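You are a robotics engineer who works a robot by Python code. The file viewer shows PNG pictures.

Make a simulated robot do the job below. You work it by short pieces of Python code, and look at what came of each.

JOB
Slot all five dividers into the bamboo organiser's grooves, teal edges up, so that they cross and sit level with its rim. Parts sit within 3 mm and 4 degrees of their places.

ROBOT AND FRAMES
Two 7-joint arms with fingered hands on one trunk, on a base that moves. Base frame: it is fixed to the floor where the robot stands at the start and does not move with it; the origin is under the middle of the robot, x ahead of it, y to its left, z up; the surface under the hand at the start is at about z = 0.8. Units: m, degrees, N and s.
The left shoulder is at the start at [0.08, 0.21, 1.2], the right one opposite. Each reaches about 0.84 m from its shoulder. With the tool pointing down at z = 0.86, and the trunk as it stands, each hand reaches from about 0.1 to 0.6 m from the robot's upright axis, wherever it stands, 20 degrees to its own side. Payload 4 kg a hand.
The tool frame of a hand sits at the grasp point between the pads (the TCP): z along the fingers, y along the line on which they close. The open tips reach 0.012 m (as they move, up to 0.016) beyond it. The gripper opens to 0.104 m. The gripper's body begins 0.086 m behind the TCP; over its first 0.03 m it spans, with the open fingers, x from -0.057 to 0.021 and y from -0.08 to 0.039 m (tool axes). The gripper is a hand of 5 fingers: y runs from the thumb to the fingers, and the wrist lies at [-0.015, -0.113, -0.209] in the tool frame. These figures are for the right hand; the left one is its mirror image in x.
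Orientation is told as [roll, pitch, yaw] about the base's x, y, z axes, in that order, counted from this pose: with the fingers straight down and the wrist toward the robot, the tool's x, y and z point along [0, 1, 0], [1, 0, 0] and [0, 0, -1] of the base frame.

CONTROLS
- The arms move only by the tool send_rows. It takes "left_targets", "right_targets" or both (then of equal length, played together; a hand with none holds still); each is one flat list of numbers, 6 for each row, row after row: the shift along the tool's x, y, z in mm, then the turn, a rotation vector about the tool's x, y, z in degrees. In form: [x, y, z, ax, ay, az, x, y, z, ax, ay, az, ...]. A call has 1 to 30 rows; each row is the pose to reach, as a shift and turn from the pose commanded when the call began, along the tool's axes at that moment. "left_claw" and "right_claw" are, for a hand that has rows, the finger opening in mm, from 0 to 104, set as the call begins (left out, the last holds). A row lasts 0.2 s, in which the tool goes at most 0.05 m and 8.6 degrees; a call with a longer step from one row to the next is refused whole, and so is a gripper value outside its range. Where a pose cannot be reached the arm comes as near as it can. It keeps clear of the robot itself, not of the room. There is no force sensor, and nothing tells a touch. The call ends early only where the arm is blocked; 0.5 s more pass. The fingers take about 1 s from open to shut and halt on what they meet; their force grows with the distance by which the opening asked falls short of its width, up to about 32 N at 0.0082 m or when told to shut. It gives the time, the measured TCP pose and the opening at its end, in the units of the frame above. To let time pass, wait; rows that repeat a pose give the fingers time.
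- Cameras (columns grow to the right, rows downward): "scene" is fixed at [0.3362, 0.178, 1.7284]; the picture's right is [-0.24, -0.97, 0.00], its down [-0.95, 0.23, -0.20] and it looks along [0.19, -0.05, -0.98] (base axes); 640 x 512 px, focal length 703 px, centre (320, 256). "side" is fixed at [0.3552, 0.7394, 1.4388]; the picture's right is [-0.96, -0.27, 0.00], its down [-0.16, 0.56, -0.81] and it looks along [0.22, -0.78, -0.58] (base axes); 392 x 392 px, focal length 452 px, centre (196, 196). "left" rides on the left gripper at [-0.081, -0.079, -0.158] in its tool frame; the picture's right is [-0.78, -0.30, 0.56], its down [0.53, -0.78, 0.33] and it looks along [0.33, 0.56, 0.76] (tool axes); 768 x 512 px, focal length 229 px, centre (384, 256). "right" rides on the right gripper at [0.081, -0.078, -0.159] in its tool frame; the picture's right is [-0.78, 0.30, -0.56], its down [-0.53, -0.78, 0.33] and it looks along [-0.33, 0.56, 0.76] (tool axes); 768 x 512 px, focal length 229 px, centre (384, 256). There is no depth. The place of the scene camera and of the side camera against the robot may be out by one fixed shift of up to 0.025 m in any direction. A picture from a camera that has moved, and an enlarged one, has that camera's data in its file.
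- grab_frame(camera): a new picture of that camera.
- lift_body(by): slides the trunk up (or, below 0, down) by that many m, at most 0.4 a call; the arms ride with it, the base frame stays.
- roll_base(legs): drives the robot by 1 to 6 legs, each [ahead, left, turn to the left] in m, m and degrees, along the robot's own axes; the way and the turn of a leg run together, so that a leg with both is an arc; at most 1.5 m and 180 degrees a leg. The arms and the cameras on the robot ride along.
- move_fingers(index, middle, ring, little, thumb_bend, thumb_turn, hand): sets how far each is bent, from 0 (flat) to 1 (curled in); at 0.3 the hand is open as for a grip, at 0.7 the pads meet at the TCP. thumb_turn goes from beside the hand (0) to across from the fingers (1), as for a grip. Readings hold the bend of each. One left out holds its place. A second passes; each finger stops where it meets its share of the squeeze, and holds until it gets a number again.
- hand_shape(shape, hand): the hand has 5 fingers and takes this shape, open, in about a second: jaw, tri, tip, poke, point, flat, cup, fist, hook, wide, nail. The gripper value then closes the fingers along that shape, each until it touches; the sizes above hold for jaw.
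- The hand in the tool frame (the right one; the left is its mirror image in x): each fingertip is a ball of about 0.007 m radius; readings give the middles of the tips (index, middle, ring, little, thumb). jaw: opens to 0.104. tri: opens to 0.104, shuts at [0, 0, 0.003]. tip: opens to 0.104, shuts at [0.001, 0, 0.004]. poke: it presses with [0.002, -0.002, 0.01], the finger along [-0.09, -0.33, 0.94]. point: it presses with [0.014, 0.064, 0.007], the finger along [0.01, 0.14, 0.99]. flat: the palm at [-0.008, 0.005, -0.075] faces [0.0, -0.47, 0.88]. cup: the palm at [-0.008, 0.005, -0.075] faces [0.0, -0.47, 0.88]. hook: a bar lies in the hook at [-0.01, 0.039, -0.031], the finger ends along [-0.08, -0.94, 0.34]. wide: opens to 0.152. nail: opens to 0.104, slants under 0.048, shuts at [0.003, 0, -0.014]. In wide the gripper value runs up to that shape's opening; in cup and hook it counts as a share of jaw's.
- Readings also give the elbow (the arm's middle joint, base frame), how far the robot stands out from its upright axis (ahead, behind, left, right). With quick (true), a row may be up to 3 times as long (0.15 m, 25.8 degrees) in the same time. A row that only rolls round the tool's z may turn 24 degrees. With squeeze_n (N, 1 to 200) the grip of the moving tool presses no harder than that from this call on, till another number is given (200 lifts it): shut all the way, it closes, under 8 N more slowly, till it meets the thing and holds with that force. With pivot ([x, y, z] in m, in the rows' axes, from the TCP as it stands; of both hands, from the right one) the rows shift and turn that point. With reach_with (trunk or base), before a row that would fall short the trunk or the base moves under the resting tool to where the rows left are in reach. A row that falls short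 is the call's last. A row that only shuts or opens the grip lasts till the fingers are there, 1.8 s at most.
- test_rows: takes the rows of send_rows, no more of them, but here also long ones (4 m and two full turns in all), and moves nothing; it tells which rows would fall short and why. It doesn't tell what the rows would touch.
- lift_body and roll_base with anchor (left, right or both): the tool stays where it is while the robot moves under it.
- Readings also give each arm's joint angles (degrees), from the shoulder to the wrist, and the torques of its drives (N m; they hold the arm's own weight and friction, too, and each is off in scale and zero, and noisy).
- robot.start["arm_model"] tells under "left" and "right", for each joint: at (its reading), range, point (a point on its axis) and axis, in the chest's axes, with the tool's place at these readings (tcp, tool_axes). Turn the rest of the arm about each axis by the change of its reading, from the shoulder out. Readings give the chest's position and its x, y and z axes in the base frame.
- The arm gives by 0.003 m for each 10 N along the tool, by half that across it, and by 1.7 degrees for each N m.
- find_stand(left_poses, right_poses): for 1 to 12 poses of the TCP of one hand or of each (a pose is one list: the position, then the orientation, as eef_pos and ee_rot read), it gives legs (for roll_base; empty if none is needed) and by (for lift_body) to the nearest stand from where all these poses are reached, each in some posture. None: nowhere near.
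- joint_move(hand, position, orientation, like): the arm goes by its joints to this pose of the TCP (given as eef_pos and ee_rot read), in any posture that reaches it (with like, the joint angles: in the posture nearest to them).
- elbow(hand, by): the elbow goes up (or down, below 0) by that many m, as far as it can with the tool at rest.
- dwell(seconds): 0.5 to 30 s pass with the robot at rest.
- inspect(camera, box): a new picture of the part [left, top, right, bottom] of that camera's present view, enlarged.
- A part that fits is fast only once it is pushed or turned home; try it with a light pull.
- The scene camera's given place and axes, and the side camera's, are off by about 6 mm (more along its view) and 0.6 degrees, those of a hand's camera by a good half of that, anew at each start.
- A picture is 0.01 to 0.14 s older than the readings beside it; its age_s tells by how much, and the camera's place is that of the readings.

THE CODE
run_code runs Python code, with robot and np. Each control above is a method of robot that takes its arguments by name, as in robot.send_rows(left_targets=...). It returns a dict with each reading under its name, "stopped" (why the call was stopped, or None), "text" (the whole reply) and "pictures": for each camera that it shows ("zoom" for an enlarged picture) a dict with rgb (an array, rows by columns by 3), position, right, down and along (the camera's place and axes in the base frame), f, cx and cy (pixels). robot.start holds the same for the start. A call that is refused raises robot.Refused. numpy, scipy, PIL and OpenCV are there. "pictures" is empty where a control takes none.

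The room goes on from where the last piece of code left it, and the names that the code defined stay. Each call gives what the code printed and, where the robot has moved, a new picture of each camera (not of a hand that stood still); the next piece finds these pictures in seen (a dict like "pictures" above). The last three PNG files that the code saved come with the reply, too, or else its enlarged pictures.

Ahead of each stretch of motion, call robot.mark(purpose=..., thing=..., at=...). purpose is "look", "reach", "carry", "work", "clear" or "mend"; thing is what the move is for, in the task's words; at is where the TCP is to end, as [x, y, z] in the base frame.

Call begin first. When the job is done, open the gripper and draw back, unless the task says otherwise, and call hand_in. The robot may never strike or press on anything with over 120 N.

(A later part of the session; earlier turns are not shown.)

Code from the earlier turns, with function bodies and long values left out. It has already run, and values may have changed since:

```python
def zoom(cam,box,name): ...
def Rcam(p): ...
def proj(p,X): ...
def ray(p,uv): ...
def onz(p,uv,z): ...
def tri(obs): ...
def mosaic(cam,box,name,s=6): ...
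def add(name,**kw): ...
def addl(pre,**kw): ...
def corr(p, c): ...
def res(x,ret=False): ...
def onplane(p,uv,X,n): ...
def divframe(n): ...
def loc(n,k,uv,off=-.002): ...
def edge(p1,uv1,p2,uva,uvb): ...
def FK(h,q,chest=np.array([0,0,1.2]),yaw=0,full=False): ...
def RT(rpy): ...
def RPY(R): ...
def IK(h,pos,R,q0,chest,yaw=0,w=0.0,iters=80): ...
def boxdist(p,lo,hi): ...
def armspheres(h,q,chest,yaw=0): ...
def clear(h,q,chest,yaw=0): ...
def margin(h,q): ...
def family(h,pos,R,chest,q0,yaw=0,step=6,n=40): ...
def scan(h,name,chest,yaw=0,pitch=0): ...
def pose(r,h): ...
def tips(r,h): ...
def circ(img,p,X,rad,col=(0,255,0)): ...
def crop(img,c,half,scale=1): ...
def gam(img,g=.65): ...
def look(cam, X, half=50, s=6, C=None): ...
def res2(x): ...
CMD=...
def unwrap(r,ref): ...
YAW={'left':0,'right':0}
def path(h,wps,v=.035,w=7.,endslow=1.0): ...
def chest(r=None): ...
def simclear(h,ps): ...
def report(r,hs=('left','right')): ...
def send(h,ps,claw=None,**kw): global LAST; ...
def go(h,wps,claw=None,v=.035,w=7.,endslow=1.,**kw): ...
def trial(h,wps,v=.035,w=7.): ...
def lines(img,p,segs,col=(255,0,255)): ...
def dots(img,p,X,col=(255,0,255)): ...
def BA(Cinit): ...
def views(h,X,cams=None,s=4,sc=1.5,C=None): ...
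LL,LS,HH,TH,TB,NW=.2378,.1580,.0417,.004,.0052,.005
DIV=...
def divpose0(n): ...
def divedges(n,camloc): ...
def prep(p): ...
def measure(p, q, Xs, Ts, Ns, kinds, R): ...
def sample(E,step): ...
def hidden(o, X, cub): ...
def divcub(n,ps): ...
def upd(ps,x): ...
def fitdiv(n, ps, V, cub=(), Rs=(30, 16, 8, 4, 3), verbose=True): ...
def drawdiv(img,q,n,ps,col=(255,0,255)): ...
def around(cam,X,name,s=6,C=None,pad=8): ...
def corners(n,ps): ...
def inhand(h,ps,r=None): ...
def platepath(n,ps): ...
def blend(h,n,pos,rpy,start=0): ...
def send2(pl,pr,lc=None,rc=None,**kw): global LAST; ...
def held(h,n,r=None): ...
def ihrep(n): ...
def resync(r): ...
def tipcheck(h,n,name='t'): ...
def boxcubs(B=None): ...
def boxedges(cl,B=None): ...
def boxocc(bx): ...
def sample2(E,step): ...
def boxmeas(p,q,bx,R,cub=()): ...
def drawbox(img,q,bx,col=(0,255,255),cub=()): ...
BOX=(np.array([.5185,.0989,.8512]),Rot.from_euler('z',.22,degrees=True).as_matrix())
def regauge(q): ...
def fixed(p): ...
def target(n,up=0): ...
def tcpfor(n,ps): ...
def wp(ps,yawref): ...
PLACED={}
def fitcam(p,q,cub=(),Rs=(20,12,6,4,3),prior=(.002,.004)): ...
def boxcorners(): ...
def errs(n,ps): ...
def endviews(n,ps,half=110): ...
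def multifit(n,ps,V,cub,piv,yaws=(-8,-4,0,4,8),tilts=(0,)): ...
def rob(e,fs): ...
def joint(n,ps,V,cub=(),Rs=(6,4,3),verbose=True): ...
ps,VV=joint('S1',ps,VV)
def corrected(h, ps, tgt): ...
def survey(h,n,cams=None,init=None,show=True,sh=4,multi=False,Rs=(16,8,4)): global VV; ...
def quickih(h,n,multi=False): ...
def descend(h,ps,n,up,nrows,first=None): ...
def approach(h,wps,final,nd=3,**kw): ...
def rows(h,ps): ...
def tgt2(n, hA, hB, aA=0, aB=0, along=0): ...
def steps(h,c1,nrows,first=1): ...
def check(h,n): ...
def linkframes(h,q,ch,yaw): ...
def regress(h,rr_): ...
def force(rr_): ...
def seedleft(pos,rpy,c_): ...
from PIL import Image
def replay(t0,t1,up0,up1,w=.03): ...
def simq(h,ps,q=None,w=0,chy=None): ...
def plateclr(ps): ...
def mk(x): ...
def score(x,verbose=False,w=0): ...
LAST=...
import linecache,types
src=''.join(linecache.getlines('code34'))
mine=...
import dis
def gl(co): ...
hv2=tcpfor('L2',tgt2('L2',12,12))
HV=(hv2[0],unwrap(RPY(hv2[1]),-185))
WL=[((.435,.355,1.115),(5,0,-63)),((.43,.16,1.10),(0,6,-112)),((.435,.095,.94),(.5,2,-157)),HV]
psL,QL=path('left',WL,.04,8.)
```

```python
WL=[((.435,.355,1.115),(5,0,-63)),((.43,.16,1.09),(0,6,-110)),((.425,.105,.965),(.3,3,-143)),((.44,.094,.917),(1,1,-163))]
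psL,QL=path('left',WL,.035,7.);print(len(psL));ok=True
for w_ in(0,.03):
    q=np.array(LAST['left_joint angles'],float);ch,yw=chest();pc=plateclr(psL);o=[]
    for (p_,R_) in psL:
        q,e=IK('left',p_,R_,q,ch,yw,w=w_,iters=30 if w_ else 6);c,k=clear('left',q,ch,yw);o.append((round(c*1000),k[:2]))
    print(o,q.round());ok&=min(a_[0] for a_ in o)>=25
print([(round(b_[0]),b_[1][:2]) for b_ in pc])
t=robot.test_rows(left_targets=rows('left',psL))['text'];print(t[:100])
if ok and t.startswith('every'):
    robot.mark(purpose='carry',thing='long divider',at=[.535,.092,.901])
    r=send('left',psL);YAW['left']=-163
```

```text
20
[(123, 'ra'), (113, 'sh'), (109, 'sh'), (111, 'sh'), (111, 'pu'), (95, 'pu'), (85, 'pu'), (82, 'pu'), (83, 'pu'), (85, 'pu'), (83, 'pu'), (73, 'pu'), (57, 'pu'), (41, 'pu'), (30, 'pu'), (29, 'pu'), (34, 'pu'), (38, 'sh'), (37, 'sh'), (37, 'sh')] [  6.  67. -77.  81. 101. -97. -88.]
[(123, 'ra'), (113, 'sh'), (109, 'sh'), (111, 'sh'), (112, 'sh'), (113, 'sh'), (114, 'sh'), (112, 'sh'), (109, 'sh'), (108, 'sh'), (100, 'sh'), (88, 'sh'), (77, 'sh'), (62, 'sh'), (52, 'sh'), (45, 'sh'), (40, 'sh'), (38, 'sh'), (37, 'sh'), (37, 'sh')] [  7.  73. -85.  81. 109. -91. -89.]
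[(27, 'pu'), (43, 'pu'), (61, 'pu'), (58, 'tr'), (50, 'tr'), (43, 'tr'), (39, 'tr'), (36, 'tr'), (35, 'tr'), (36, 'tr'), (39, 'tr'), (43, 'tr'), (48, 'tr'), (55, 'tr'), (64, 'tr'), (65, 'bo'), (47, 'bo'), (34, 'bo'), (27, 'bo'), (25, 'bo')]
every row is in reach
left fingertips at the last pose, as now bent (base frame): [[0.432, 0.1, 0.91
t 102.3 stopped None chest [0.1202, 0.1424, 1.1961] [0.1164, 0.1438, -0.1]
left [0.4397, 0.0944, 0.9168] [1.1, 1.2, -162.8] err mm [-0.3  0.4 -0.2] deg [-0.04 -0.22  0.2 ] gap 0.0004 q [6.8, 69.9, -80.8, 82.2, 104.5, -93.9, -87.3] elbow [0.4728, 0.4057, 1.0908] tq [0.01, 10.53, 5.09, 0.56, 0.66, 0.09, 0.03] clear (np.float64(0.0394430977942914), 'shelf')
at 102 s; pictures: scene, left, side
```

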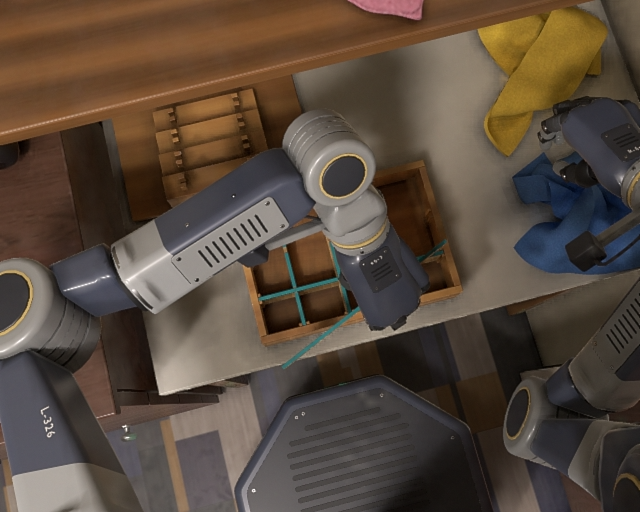

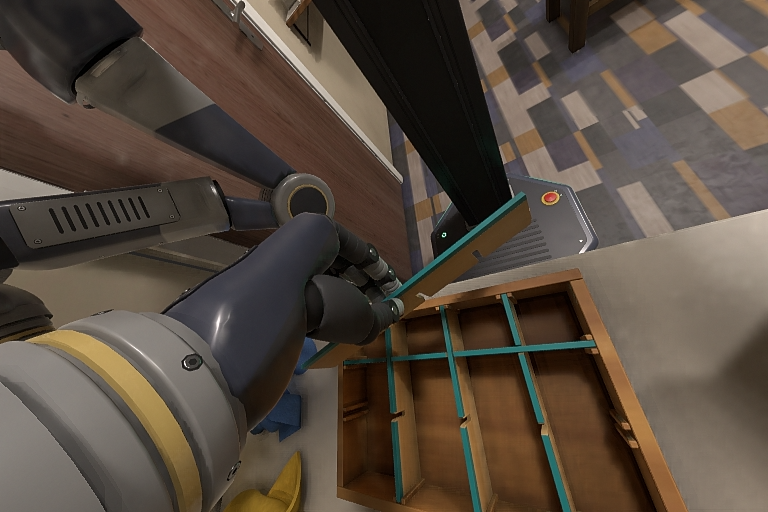

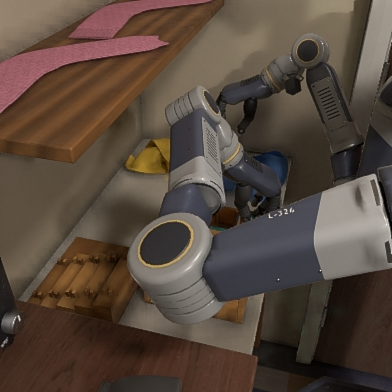

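```python
ps=survey('left','L2',cams=['left','scene','right'],multi=True,show=False)
VV0=VV
for m in ['S1','S2','S3','L1']:
    cub=[divcub(k_,PLACED[k_]) for k_ in PLACED if k_!=m]+[divcub('L2',ps)]+boxocc(BOX)
    pm_=fitdiv(m,PLACED[m],VV0,cub,Rs=(5,3),verbose=False);errs(m,pm_)
    Lm,Nm=DIV[m];print('   notches',[((pm_[0]+pm_[1]@[c_-Lm/2,0,0]-target('L2')[0])@target('L2')[1]*1000).round(1).tolist()+[k_] for c_,k_ in Nm])
print('NW',NW,'TH',TH)
p_,q_=VV0[0];img=gam(p_['rgb'],.8)
for m in PLACED: drawdiv(img,q_,m,PLACED[m])
drawdiv(img,q_,'L2',ps,(255,255,0));drawbox(img,q_,BOX);Image.fromarray(img).save('ov.png');print(img.shape)
```

```text
left box pts 400 med 0.53 inl 0.9 corr [-0.8  0.9  1.2] [-0.09 -0.06  0.07]
scene box pts 292 med 0.41 inl 0.92 corr [ 1.8  0.6 -0.1] [ 0.05 -0.08 -0.07]
   box shift px 3.1
right box pts 271 med 0.41 inl 0.87 corr [-0.8  0.4  0.1] [-0.05 -0.04  0.05]
L2 pts [198, 195, 86] med 0.3 inl 0.92
[('left', 397, 0.54, 196, 0.21, [0.0, -0.3, 0.2]), ('scene', 296, 0.43, 196, 0.32, [0.1, 0.0, 0.0]), ('right', 272, 0.45, 86, 0.44, [0.5, -0.4, 0.1])]
L2 [along, across, height over rim] end A bottom [ 9.22 49.72 25.44] top [ 8.05 51.21 67.09] | end B bottom [ -9.99 143.3   28.22] top [-11.15 144.79  69.88] | rot [-2.34 -1.17 23.16]
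L2 in hand [-2.9  0.4 -3. ] rot about tool xyz [ 1.34 -1.97 -6.16]
S1 [along, across, height over rim] end A bottom [  0.01   0.47 -41.41] top [0.01 0.51 0.29] | end B bottom [  0.01   0.34 -41.39] top [0.01 0.38 0.31] | rot [-0.05 -0.01 -0.05]
   notches [[72.2, 51.9, 0.3, 't'], [72.2, -0.1, 0.3, 't']]
S2 [along, across, height over rim] end A bottom [ -0.44   0.27 -41.59] top [-0.46  0.4   0.11] | end B bottom [ -0.44   0.31 -41.53] top [-0.46  0.45  0.17] | rot [-0.19 -0.02  0.02]
   notches [[14.4, 52.4, 0.1, 'b'], [14.4, 0.4, 0.1, 't']]
S3 [along, across, height over rim] end A bottom [  0.49   0.13 -41.5 ] top [0.5  0.19 0.2 ] | end B bottom [  0.49  -0.08 -41.57] top [ 0.5  -0.02  0.13] | rot [-0.09  0.02 -0.08]
   notches [[-53.8, 0.4, 0.2, 't'], [-53.8, 52.4, 0.2, 'b']]
L1 [along, across, height over rim] end A bottom [ -0.09   0.9  -41.64] top [-0.11  0.42  0.06] | end B bottom [ -0.09   0.91 -41.52] top [-0.11  0.44  0.18] | rot [ 0.65 -0.03  0.  ]
   notches [[-53.6, 52.2, 0.1, 't'], [14.0, 52.2, 0.1, 't'], [71.8, 52.2, 0.2, 'b']]
NW 0.005 TH 0.004
(1300, 1812, 3)
at 102 s; pictures: ov.png
```

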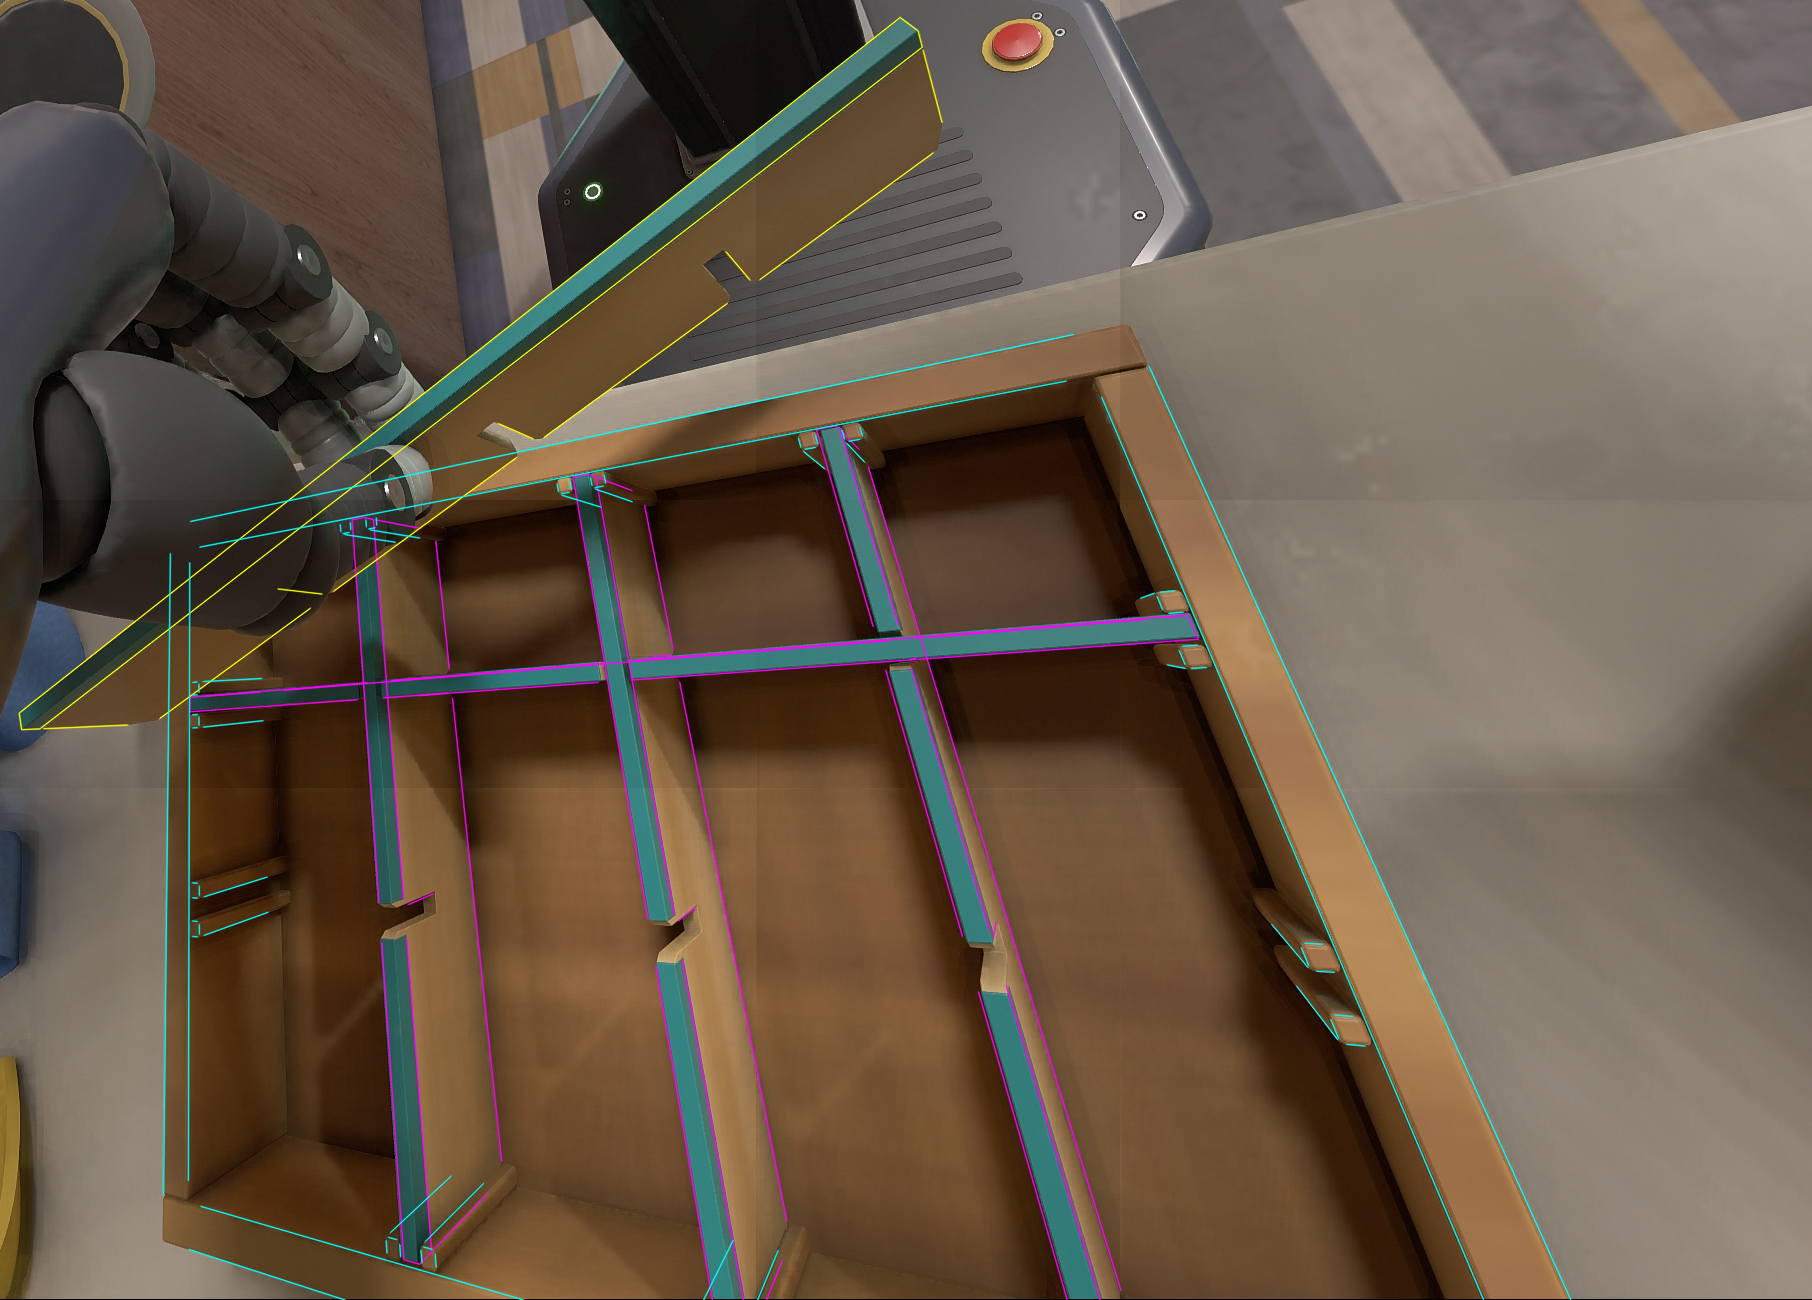

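```python
c1=corrected('left',ps,tgt2('L2',9,9,.2,.2));HV=wp(c1,-185);print(HV)
psL,QL=path('left',[HV],.025,6.);print(len(psL));ok=True
for w_ in(0,.03):
    q=np.array(LAST['left_joint angles'],float);ch,yw=chest();pc=plateclr(psL);o=[]
    for (p_,R_) in psL:
        q,e=IK('left',p_,R_,q,ch,yw,w=w_,iters=30 if w_ else 6);c,k=clear('left',q,ch,yw);o.append((round(c*1000),k[:2]))
    print(o,q.round());ok&=min(a_[0] for a_ in o)>=20
print([(round(b_[0]),b_[1][:2]) for b_ in pc])
t=robot.test_rows(left_targets=rows('left',psL))['text'];print(t[:100])
if ok and t.startswith('every'):
    robot.mark(purpose='carry',thing='long divider',at=[float(v) for v in HV[0].round(4)])
    r=send('left',psL);YAW['left']=HV[1][2]
    ps=survey('left','L2',cams=['left','scene','right'],multi=True)
```

```text
(array([0.53651834, 0.09557676, 0.89924273]), array([   1.94669138,   -1.42391403, -186.1642942 ]))
7
[(34, 'sh'), (26, 'sh'), (25, 'sh'), (29, 'sh'), (30, 'sh'), (29, 'sh'), (29, 'sh')] [  -9.   76.  -82.   45.  105. -110. -129.]
[(34, 'sh'), (26, 'sh'), (25, 'sh'), (26, 'sh'), (25, 'sh'), (23, 'sh'), (23, 'sh')] [  -9.   79.  -88.   45.  111. -108. -130.]
[(24, 'bo'), (21, 'bo'), (17, 'bo'), (14, 'bo'), (11, 'bo'), (9, 'bo'), (8, 'bo')]
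every row is in reach
left fingertips at the last pose, as now bent (base frame): [[0.531, 0.104, 0.
t 104.2 stopped None chest [0.121, 0.143, 1.1977] [0.1164, 0.1438, -0.1]
left [0.5364, 0.0959, 0.8991] [1.8, -1.5, 173.8] err mm [-0.1  0.3 -0.1] deg [ 0.15  0.06 -0.04] gap 0.0004 q [-8.8, 75.6, -80.6, 45.0, 103.6, -110.6, -128.9] elbow [0.4855, 0.3278, 1.1203] tq [0.0, 14.5, 3.58, 0.72, 0.5, -0.4, 0.11] clear (np.float64(0.028596941492923918), 'shelf')
left box pts 427 med 0.37 inl 0.93 corr [-1.4  2.   0.2] [ 0.04 -0.03  0.05]
scene box pts 478 med 0.4 inl 0.93 corr [ 3.1  0.3 -0.2] [ 0.03 -0.17 -0.07]
   box shift px 3.3
right box pts 206 med 0.45 inl 0.89 corr [-0.7  0.5  0.4] [-0.06 -0.09  0.09]
L2 pts [192, 235, 140] med 0.21 inl 0.94
[('left', 432, 0.37, 193, 0.31, [-0.0, -0.2, 0.0]), ('scene', 477, 0.41, 235, 0.17, [0.1, -0.1, -0.0]), ('right', 205, 0.47, 140, 0.39, [0.2, -0.2, 0.1])]
L2 [along, across, height over rim] end A bottom [0.02 1.15 9.23] top [-0.14  0.98 50.93] | end B bottom [ 0.02  0.22 10.14] top [-0.14  0.06 51.84] | rot [ 0.23 -0.22 -0.22]
L2 in hand [-2.7  1.  -3.5] rot about tool xyz [ 1.36 -1.92 -6.18]
at 104 s; pictures: scene, left, side, ends.png
```

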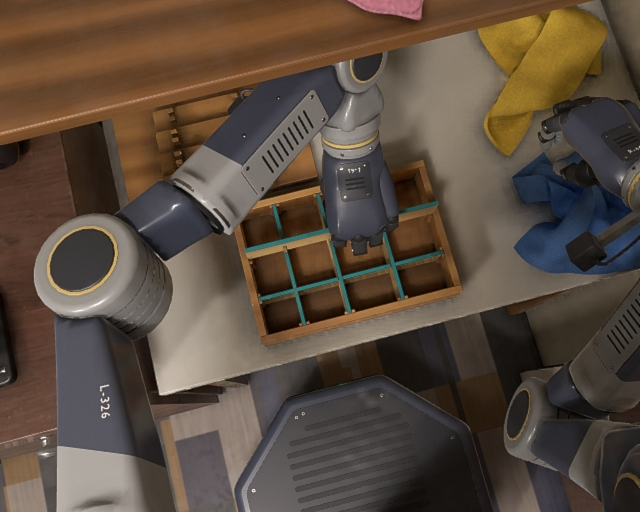

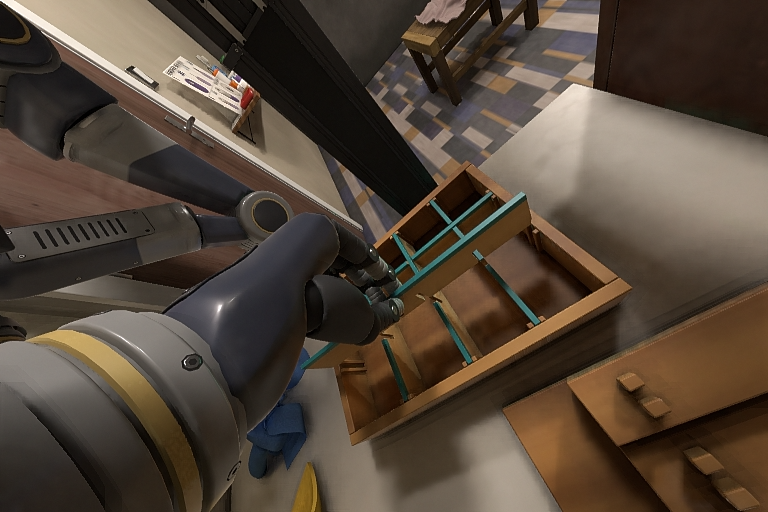

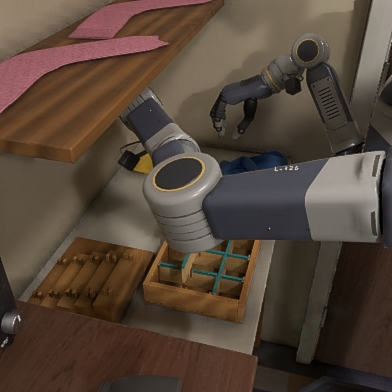

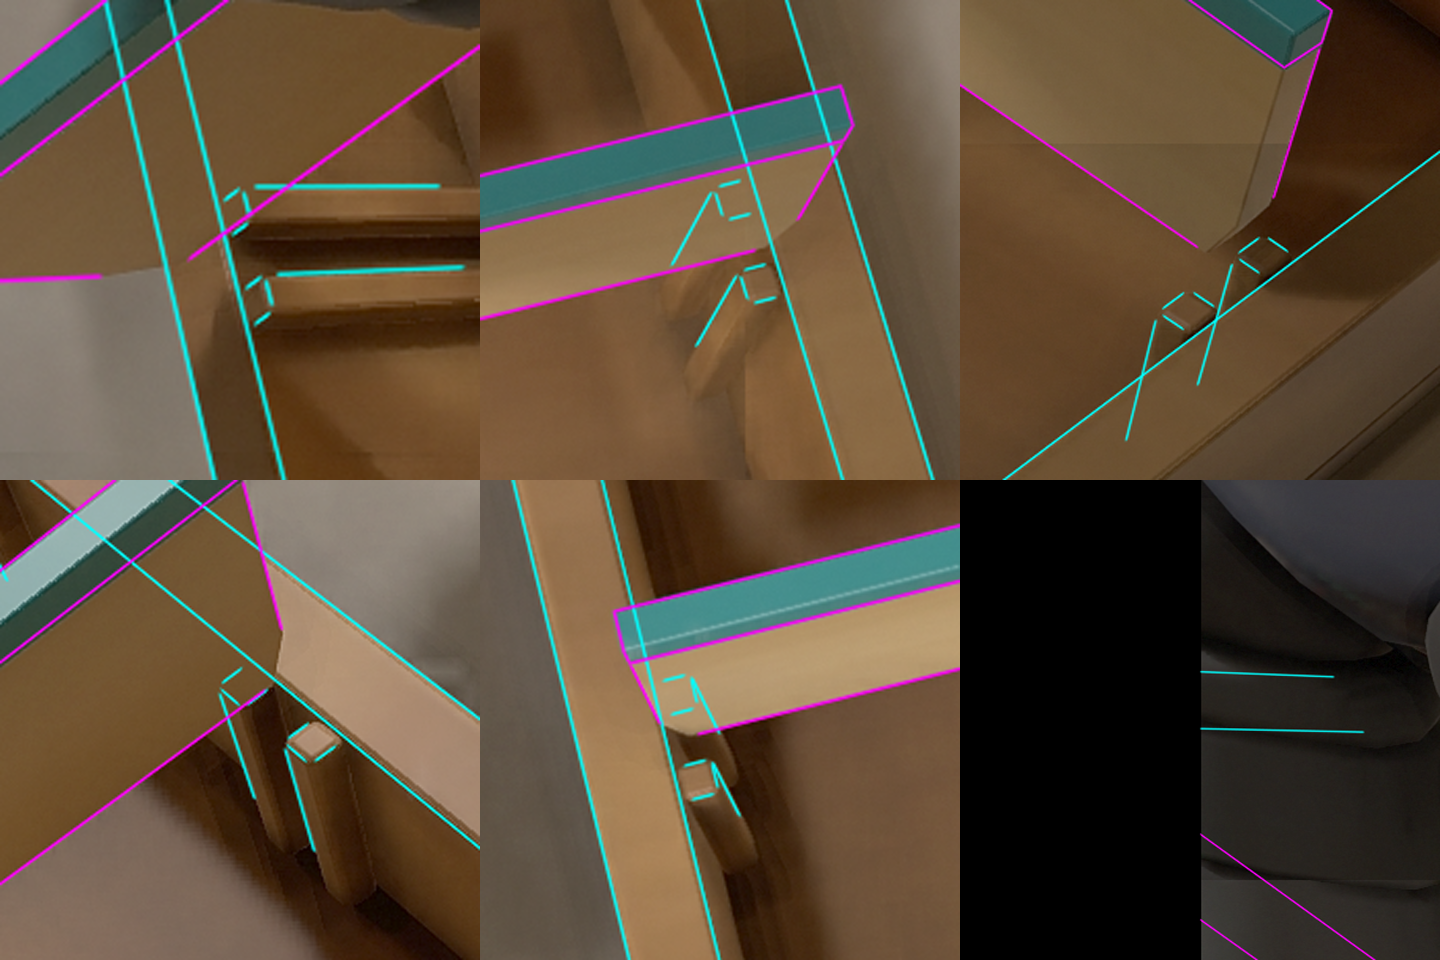

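```python
c1=corrected('left',ps,tgt2('L2',2.0,1.5,.1,.1))
robot.mark(purpose='carry',thing='long divider',at=[float(v) for v in c1[0].round(4)])
r=send('left',steps('left',c1,3,2))
ps=survey('left','L2',cams=['left','scene','right'])
```

```text
t 105.0 stopped None chest [0.1211, 0.143, 1.1977] [0.1164, 0.1438, -0.1]
left [0.5364, 0.0956, 0.8907] [2.4, -1.2, 174.3] err mm [-0.6 -0.2 -0.6] deg [-0.14  0.05  0.25] gap 0.0004 q [-8.4, 74.6, -80.6, 45.3, 103.0, -109.4, -129.1] elbow [0.4843, 0.3316, 1.1163] tq [-0.38, 14.05, 3.36, 0.81, 0.52, -0.28, 0.1] clear (np.float64(0.03559257183206197), 'shelf')
left box pts 429 med 0.39 inl 0.9 corr [-2.6  1.  -0.4] [-0.04  0.07 -0.05]
scene box pts 467 med 0.43 inl 0.92 corr [ 3.   0.2 -0.1] [ 0.02 -0.16 -0.07]
   box shift px 3.2
right box pts 199 med 0.41 inl 0.88 corr [-0.6  0.5  0.2] [-0.05 -0.06  0.09]
L2 pts [205, 235, 139] med 0.24 inl 0.94
[('left', 429, 0.4, 202, 0.33, [-0.1, -0.2, 0.0]), ('scene', 469, 0.43, 235, 0.17, [0.0, -0.1, -0.0]), ('right', 202, 0.44, 139, 0.38, [0.4, -0.3, 0.1])]
L2 [along, across, height over rim] end A bottom [ 0.39 -0.92  2.85] top [ 0.51 -0.88 44.55] | end B bottom [0.38 0.38 2.15] top [ 0.51  0.42 43.85] | rot [-0.06  0.17  0.31]
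L2 in hand [-3.7  0.3 -4.9] rot about tool xyz [ 1.4  -2.17 -6.2 ]
at 105 s; pictures: scene, left, side, ends.png
```

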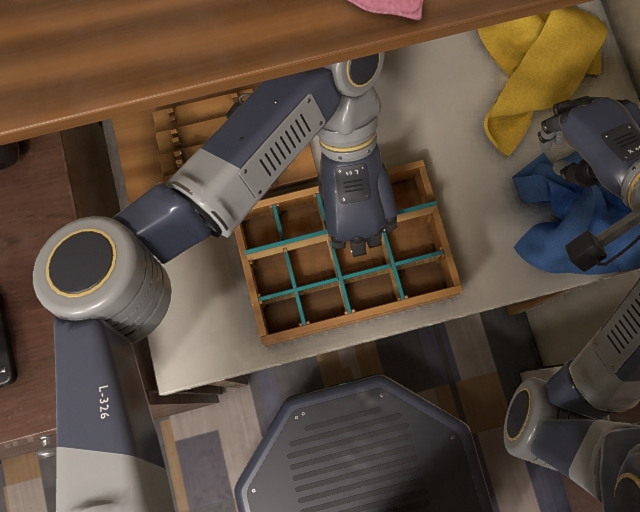

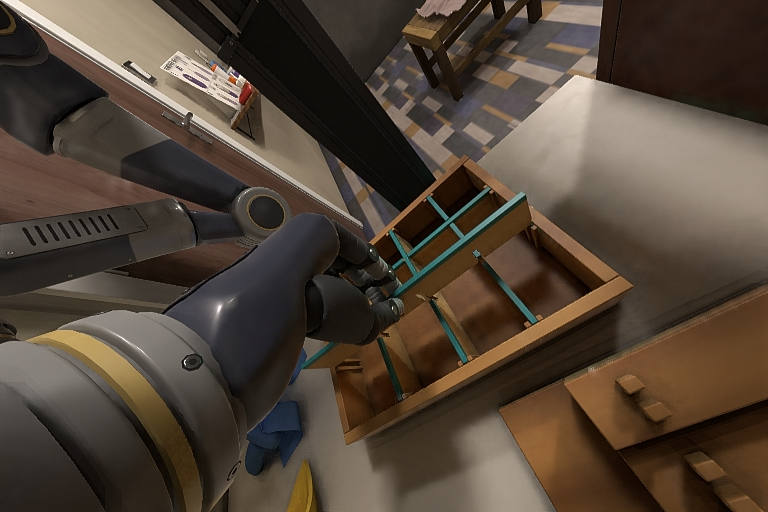

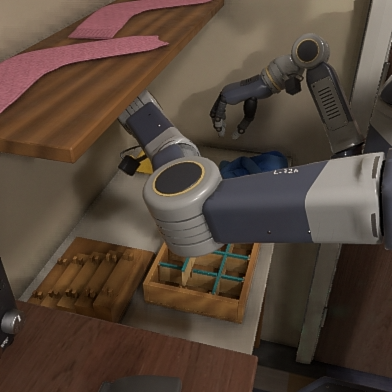

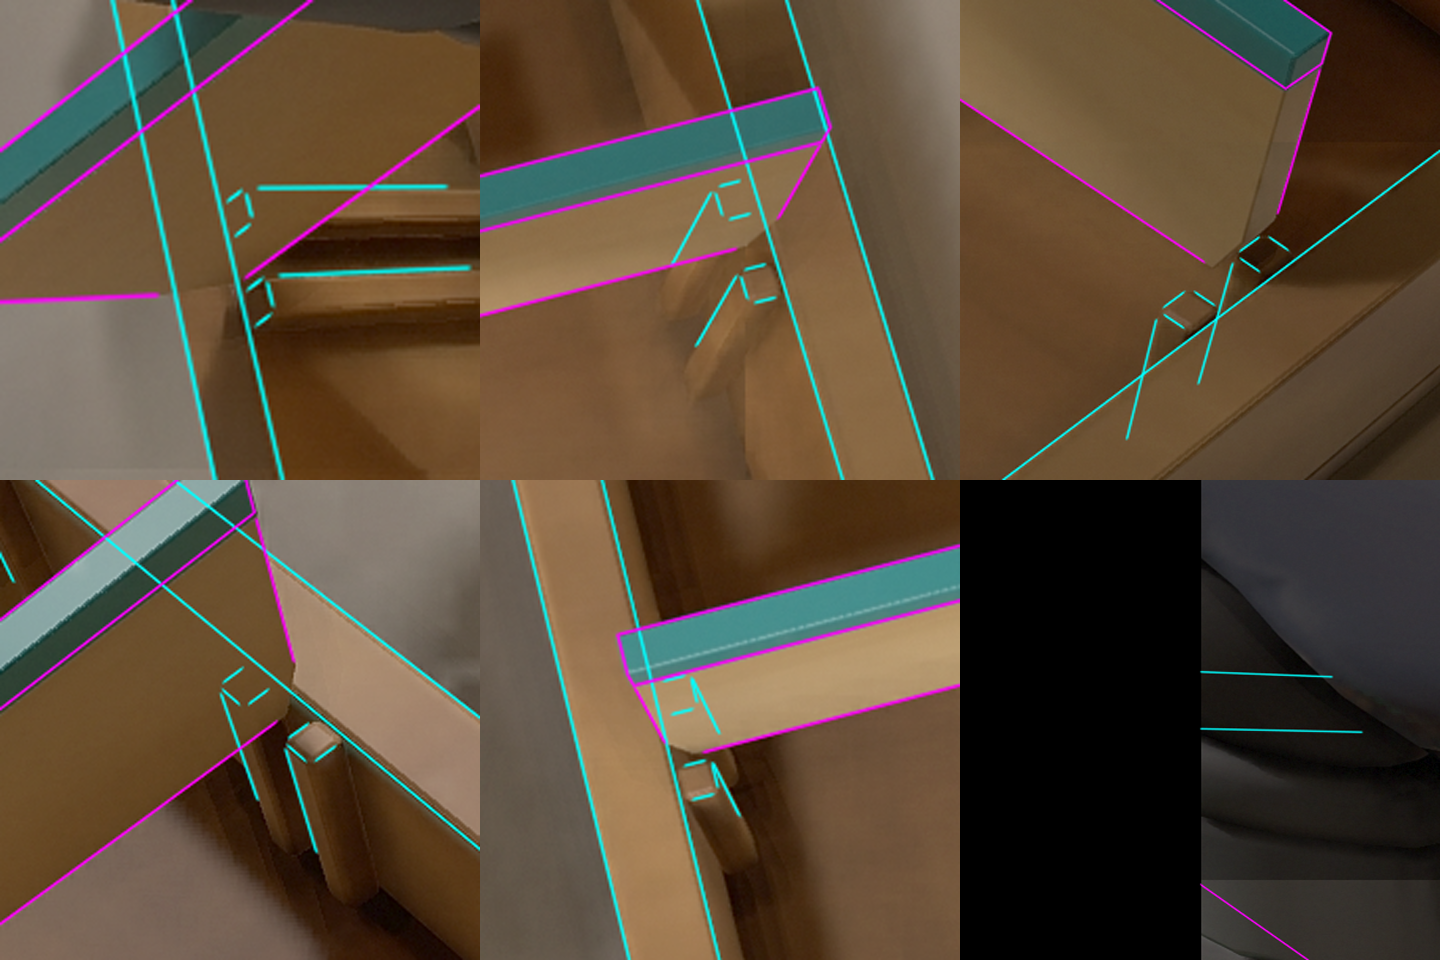

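```python
c1=corrected('left',ps,tgt2('L2',-8,-8.3,-.3,.3,.25))
robot.mark(purpose='carry',thing='long divider',at=[float(v) for v in c1[0].round(4)])
r=send('left',steps('left',c1,4,1))
ps=survey('left','L2',cams=['left','scene','right'])
```

```text
t 106.1 stopped None chest [0.121, 0.143, 1.1977] [0.1164, 0.1438, -0.1]
left [0.5358, 0.0958, 0.8798] [2.3, -1.3, 173.8] err mm [-0.9  0.2 -0.9] deg [-0.12  0.08 -0.08] gap 0.0004 q [-9.1, 73.8, -80.9, 43.9, 102.1, -109.0, -130.6] elbow [0.4824, 0.3268, 1.1106] tq [-0.61, 13.69, 3.3, 0.49, 0.55, -0.32, 0.06] clear (np.float64(0.04331003666242463), 'shelf')
left box pts 441 med 0.44 inl 0.87 corr [-1.   0.7 -0.1] [-0.18  0.11 -0.06]
scene box pts 465 med 0.43 inl 0.92 corr [ 2.9 -0.  -0.1] [ 0.01 -0.16 -0.07]
   box shift px 3.2
right box pts 196 med 0.39 inl 0.85 corr [-0.6  0.4  0.1] [-0.06 -0.07  0.07]
L2 pts [212, 236, 136] med 0.25 inl 0.92
[('left', 440, 0.46, 208, 0.26, [-0.1, -0.1, 0.0]), ('scene', 465, 0.44, 237, 0.22, [0.1, -0.0, 0.0]), ('right', 197, 0.43, 134, 0.42, [0.5, -0.3, 0.2])]
L2 [along, across, height over rim] end A bottom [ 0.03 -0.12 -7.75] top [ 0.12 -0.15 33.95] | end B bottom [ 0.03 -0.59 -8.3 ] top [ 0.12 -0.62 33.4 ] | rot [ 0.05  0.13 -0.11]
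L2 in hand [-3.2 -0.5 -5.2] rot about tool xyz [ 1.39 -2.09 -6.28]
at 106 s; pictures: scene, left, side, ends.png
```

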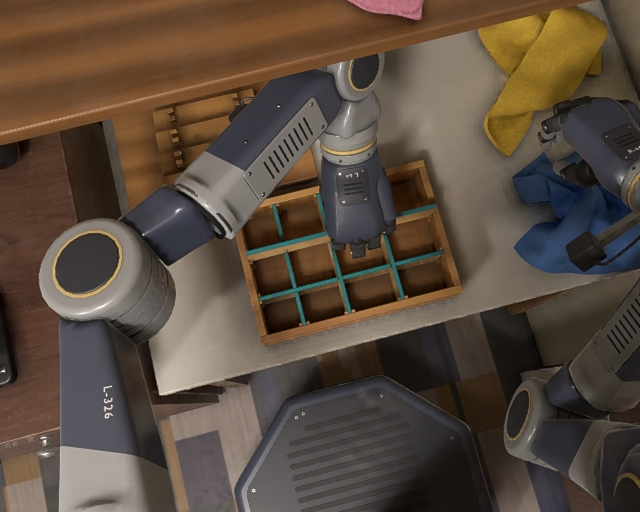

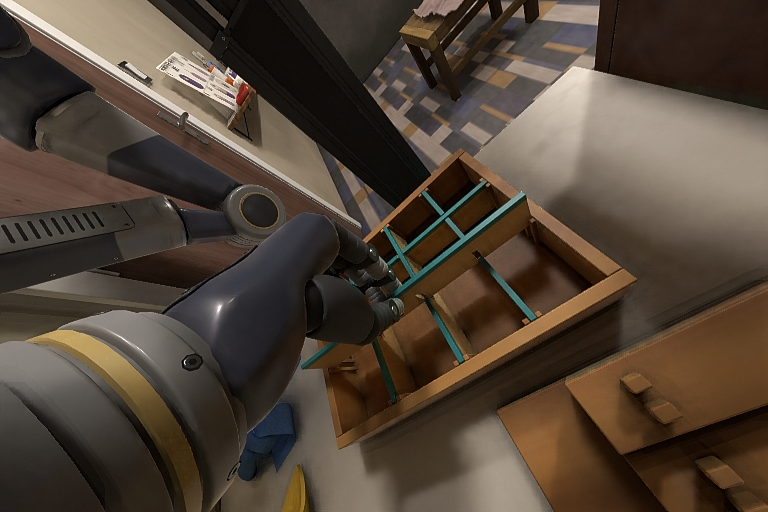

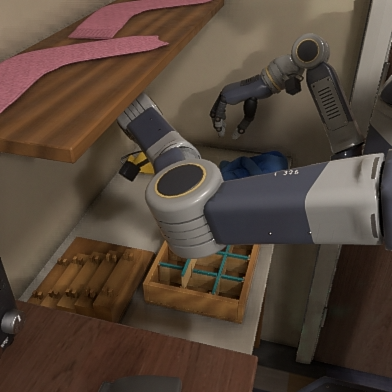

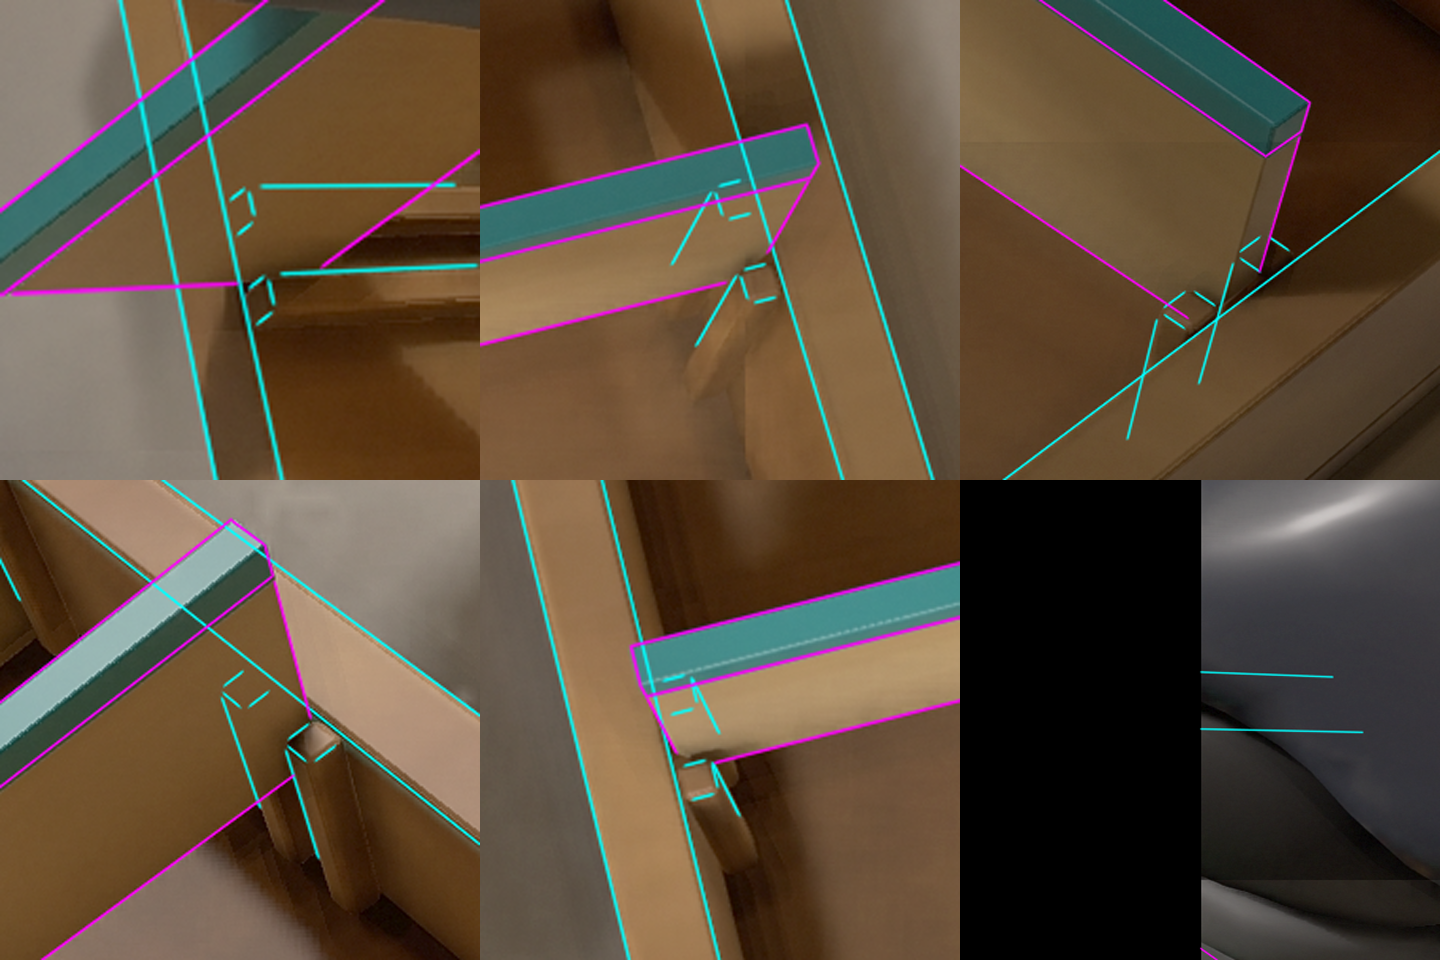

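```python
c1=corrected('left',ps,tgt2('L2',-HH*1000-2.,-HH*1000-2.,0,-.1,0))
pp=steps('left',c1,6,3);o,qs=simq('left',pp);print([(round(a_[0]),a_[1]) for a_ in o],c1[0],RPY(c1[1]))
robot.mark(purpose='work',thing='long divider',at=[float(v) for v in c1[0].round(4)])
r=send('left',pp)
ps=survey('left','L2',cams=['left','scene','right'])
```

```text
[(49, 'shelf'), (54, 'shelf'), (58, 'shelf'), (62, 'shelf'), (66, 'shelf'), (70, 'shelf')] [0.53639317 0.09547145 0.84499006] [  2.03339182  -1.20459491 173.97747455]
t 107.6 stopped None chest [0.1199, 0.1433, 1.1998] [0.1164, 0.1438, -0.1]
left [0.5366, 0.0957, 0.8455] [2.3, -1.3, 173.8] err mm [0.2 0.2 0.5] deg [-0.25  0.12 -0.17] gap 0.0012 q [-10.6, 71.1, -82.9, 40.3, 100.9, -105.8, -134.1] elbow [0.478, 0.322, 1.1019] tq [-0.86, 11.29, 2.17, 0.3, 0.21, 0.17, 0.0] clear (np.float64(0.06729980557733554), 'shelf')
left box pts 424 med 0.41 inl 0.9 corr [-2.1  1.6 -0.9] [-0.03  0.05 -0.09]
scene box pts 471 med 0.4 inl 0.9 corr [ 2.6 -0.1 -0.1] [ 0.01 -0.14 -0.07]
   box shift px 3.3
right box pts 192 med 0.47 inl 0.81 corr [-0.4  0.1  0.7] [-0.11 -0.13  0.03]
L2 pts [163, 205, 92] med 0.38 inl 0.87
[('left', 436, 0.4, 161, 0.23, [-0.2, -0.1, -0.0]), ('scene', 471, 0.42, 171, 0.34, [0.0, -0.1, -0.0]), ('right', 192, 0.43, 92, 0.29, [0.4, -0.1, 0.2])]
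L2 [along, across, height over rim] end A bottom [ -0.25  -0.17 -41.65] top [-0.28  0.37  0.05] | end B bottom [ -0.25  -0.6  -41.47] top [-0.28 -0.06  0.22] | rot [-0.74 -0.04 -0.1 ]
L2 in hand [-2.7  0.9 -5.9] rot about tool xyz [ 2.16 -2.31 -6.28]
at 108 s; pictures: scene, left, side, ends.png
```

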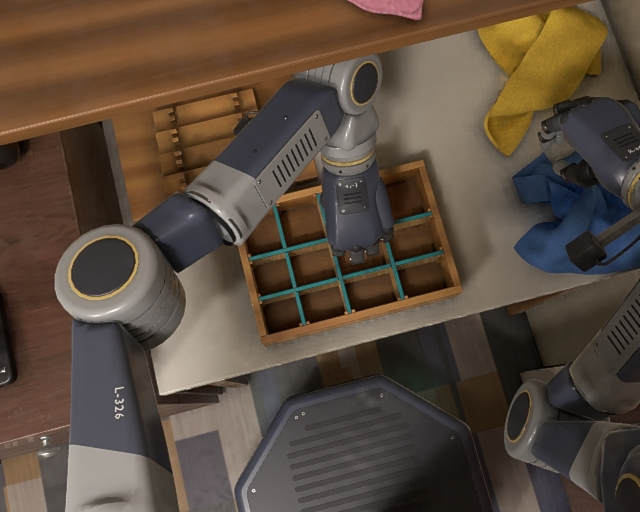

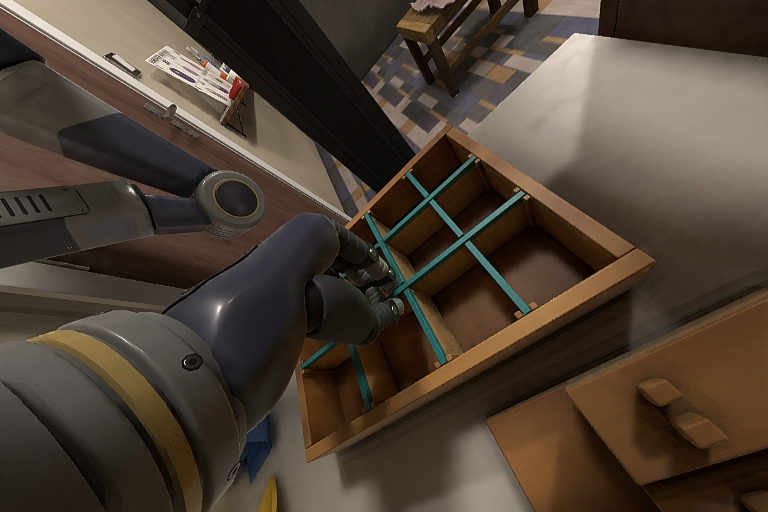

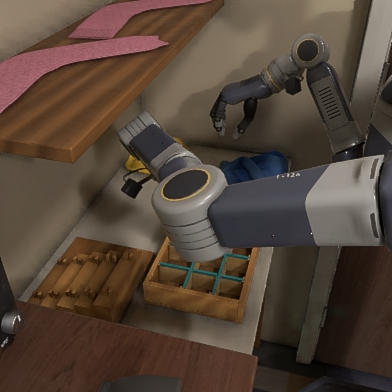

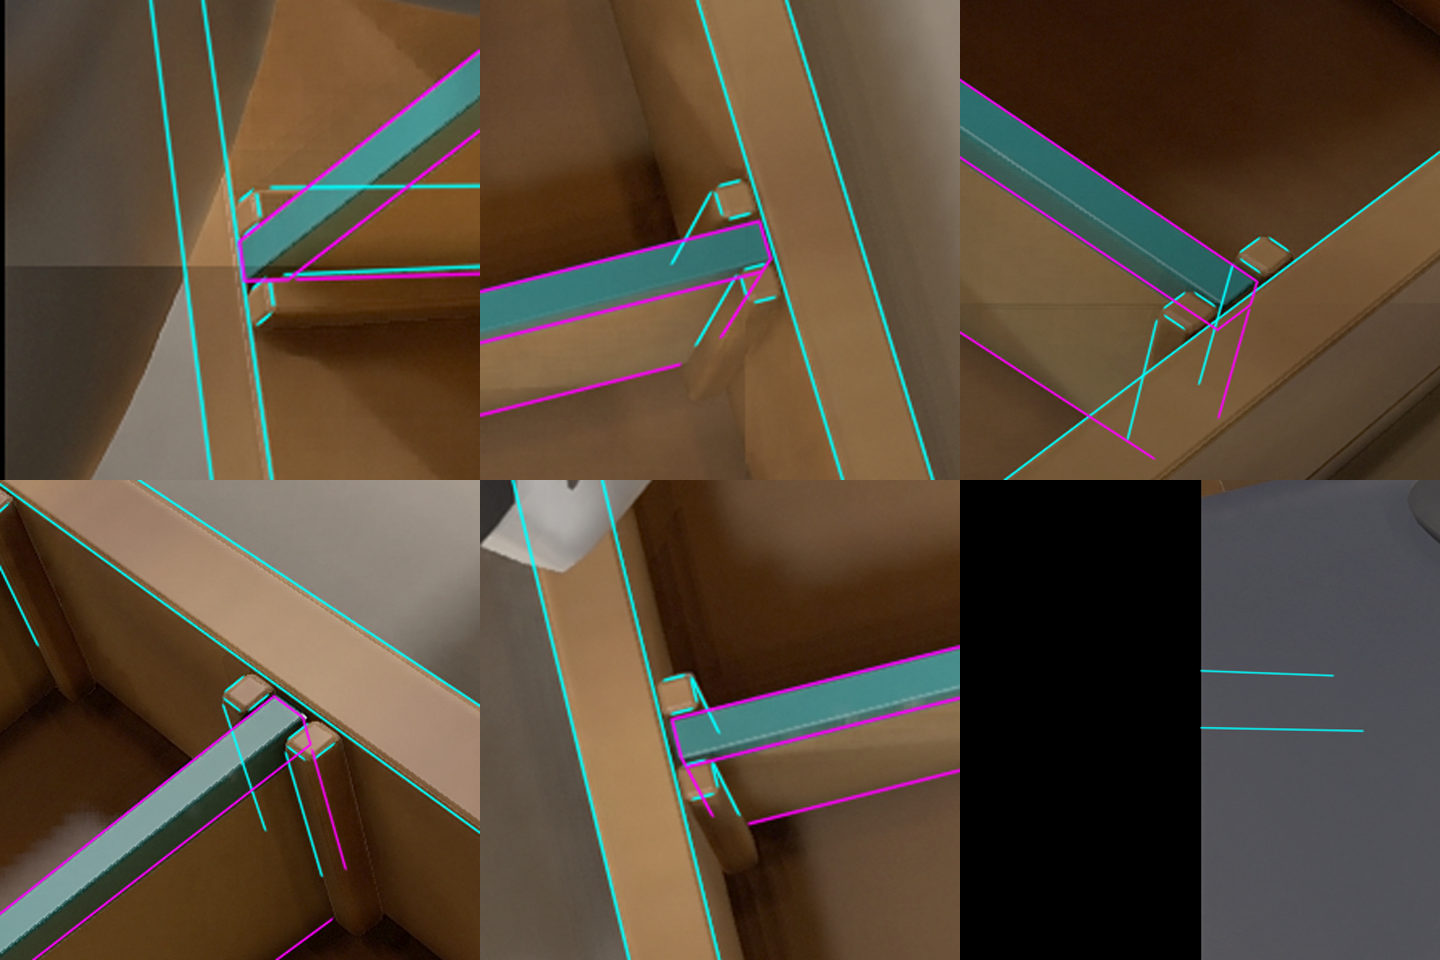

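```python
PLACED['L2']=ps;HOME=(CMD['left'][0].copy(),CMD['left'][1].copy())
c1=(HOME[0]+[0,0,.004],HOME[1])
robot.mark(purpose='work',thing='long divider',at=[float(v) for v in c1[0].round(4)])
r=send('left',steps('left',c1,2,1))
ps=survey('left','L2',cams=['left','scene','right'],init=PLACED['L2'])
```

```text
t 108.9 stopped None chest [0.1206, 0.1431, 1.2002] [0.1164, 0.1438, -0.1]
left [0.5358, 0.0954, 0.8492] [2.3, -1.3, 173.8] err mm [-0.6 -0.1  0.2] deg [-0.25  0.12 -0.17] gap 0.0015 q [-10.4, 71.2, -82.6, 40.7, 100.9, -106.1, -133.7] elbow [0.478, 0.322, 1.1019] tq [-0.53, 14.35, 3.37, 0.86, 0.65, -0.44, 0.08] clear (np.float64(0.06530938699441716), 'shelf')
left box pts 435 med 0.44 inl 0.87 corr [-0.8  1.   0.5] [-0.09  0.03  0.03]
scene box pts 475 med 0.4 inl 0.89 corr [ 2.5  0.1 -0.1] [ 0.02 -0.13 -0.07]
   box shift px 3.2
right box pts 198 med 0.46 inl 0.87 corr [0.1 0.7 1.1] [-0.05 -0.3   0.17]
L2 pts [160, 196, 92] med 0.39 inl 0.9
[('left', 428, 0.41, 149, 0.21, [-0.2, -0.0, -0.0]), ('scene', 474, 0.46, 161, 0.37, [0.0, -0.1, 0.0]), ('right', 198, 0.4, 89, 0.33, [-0.1, -0.2, -0.3])]
L2 [along, across, height over rim] end A bottom [ -0.51   0.03 -40.19] top [-0.5   0.5   1.51] | end B bottom [ -0.51  -0.08 -40.24] top [-0.5   0.39  1.46] | rot [-0.65  0.01 -0.03]
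L2 in hand [-2.9  0.3 -3.6] rot about tool xyz [ 2.07 -2.25 -6.35]
at 109 s; pictures: scene, side, ends.png
```

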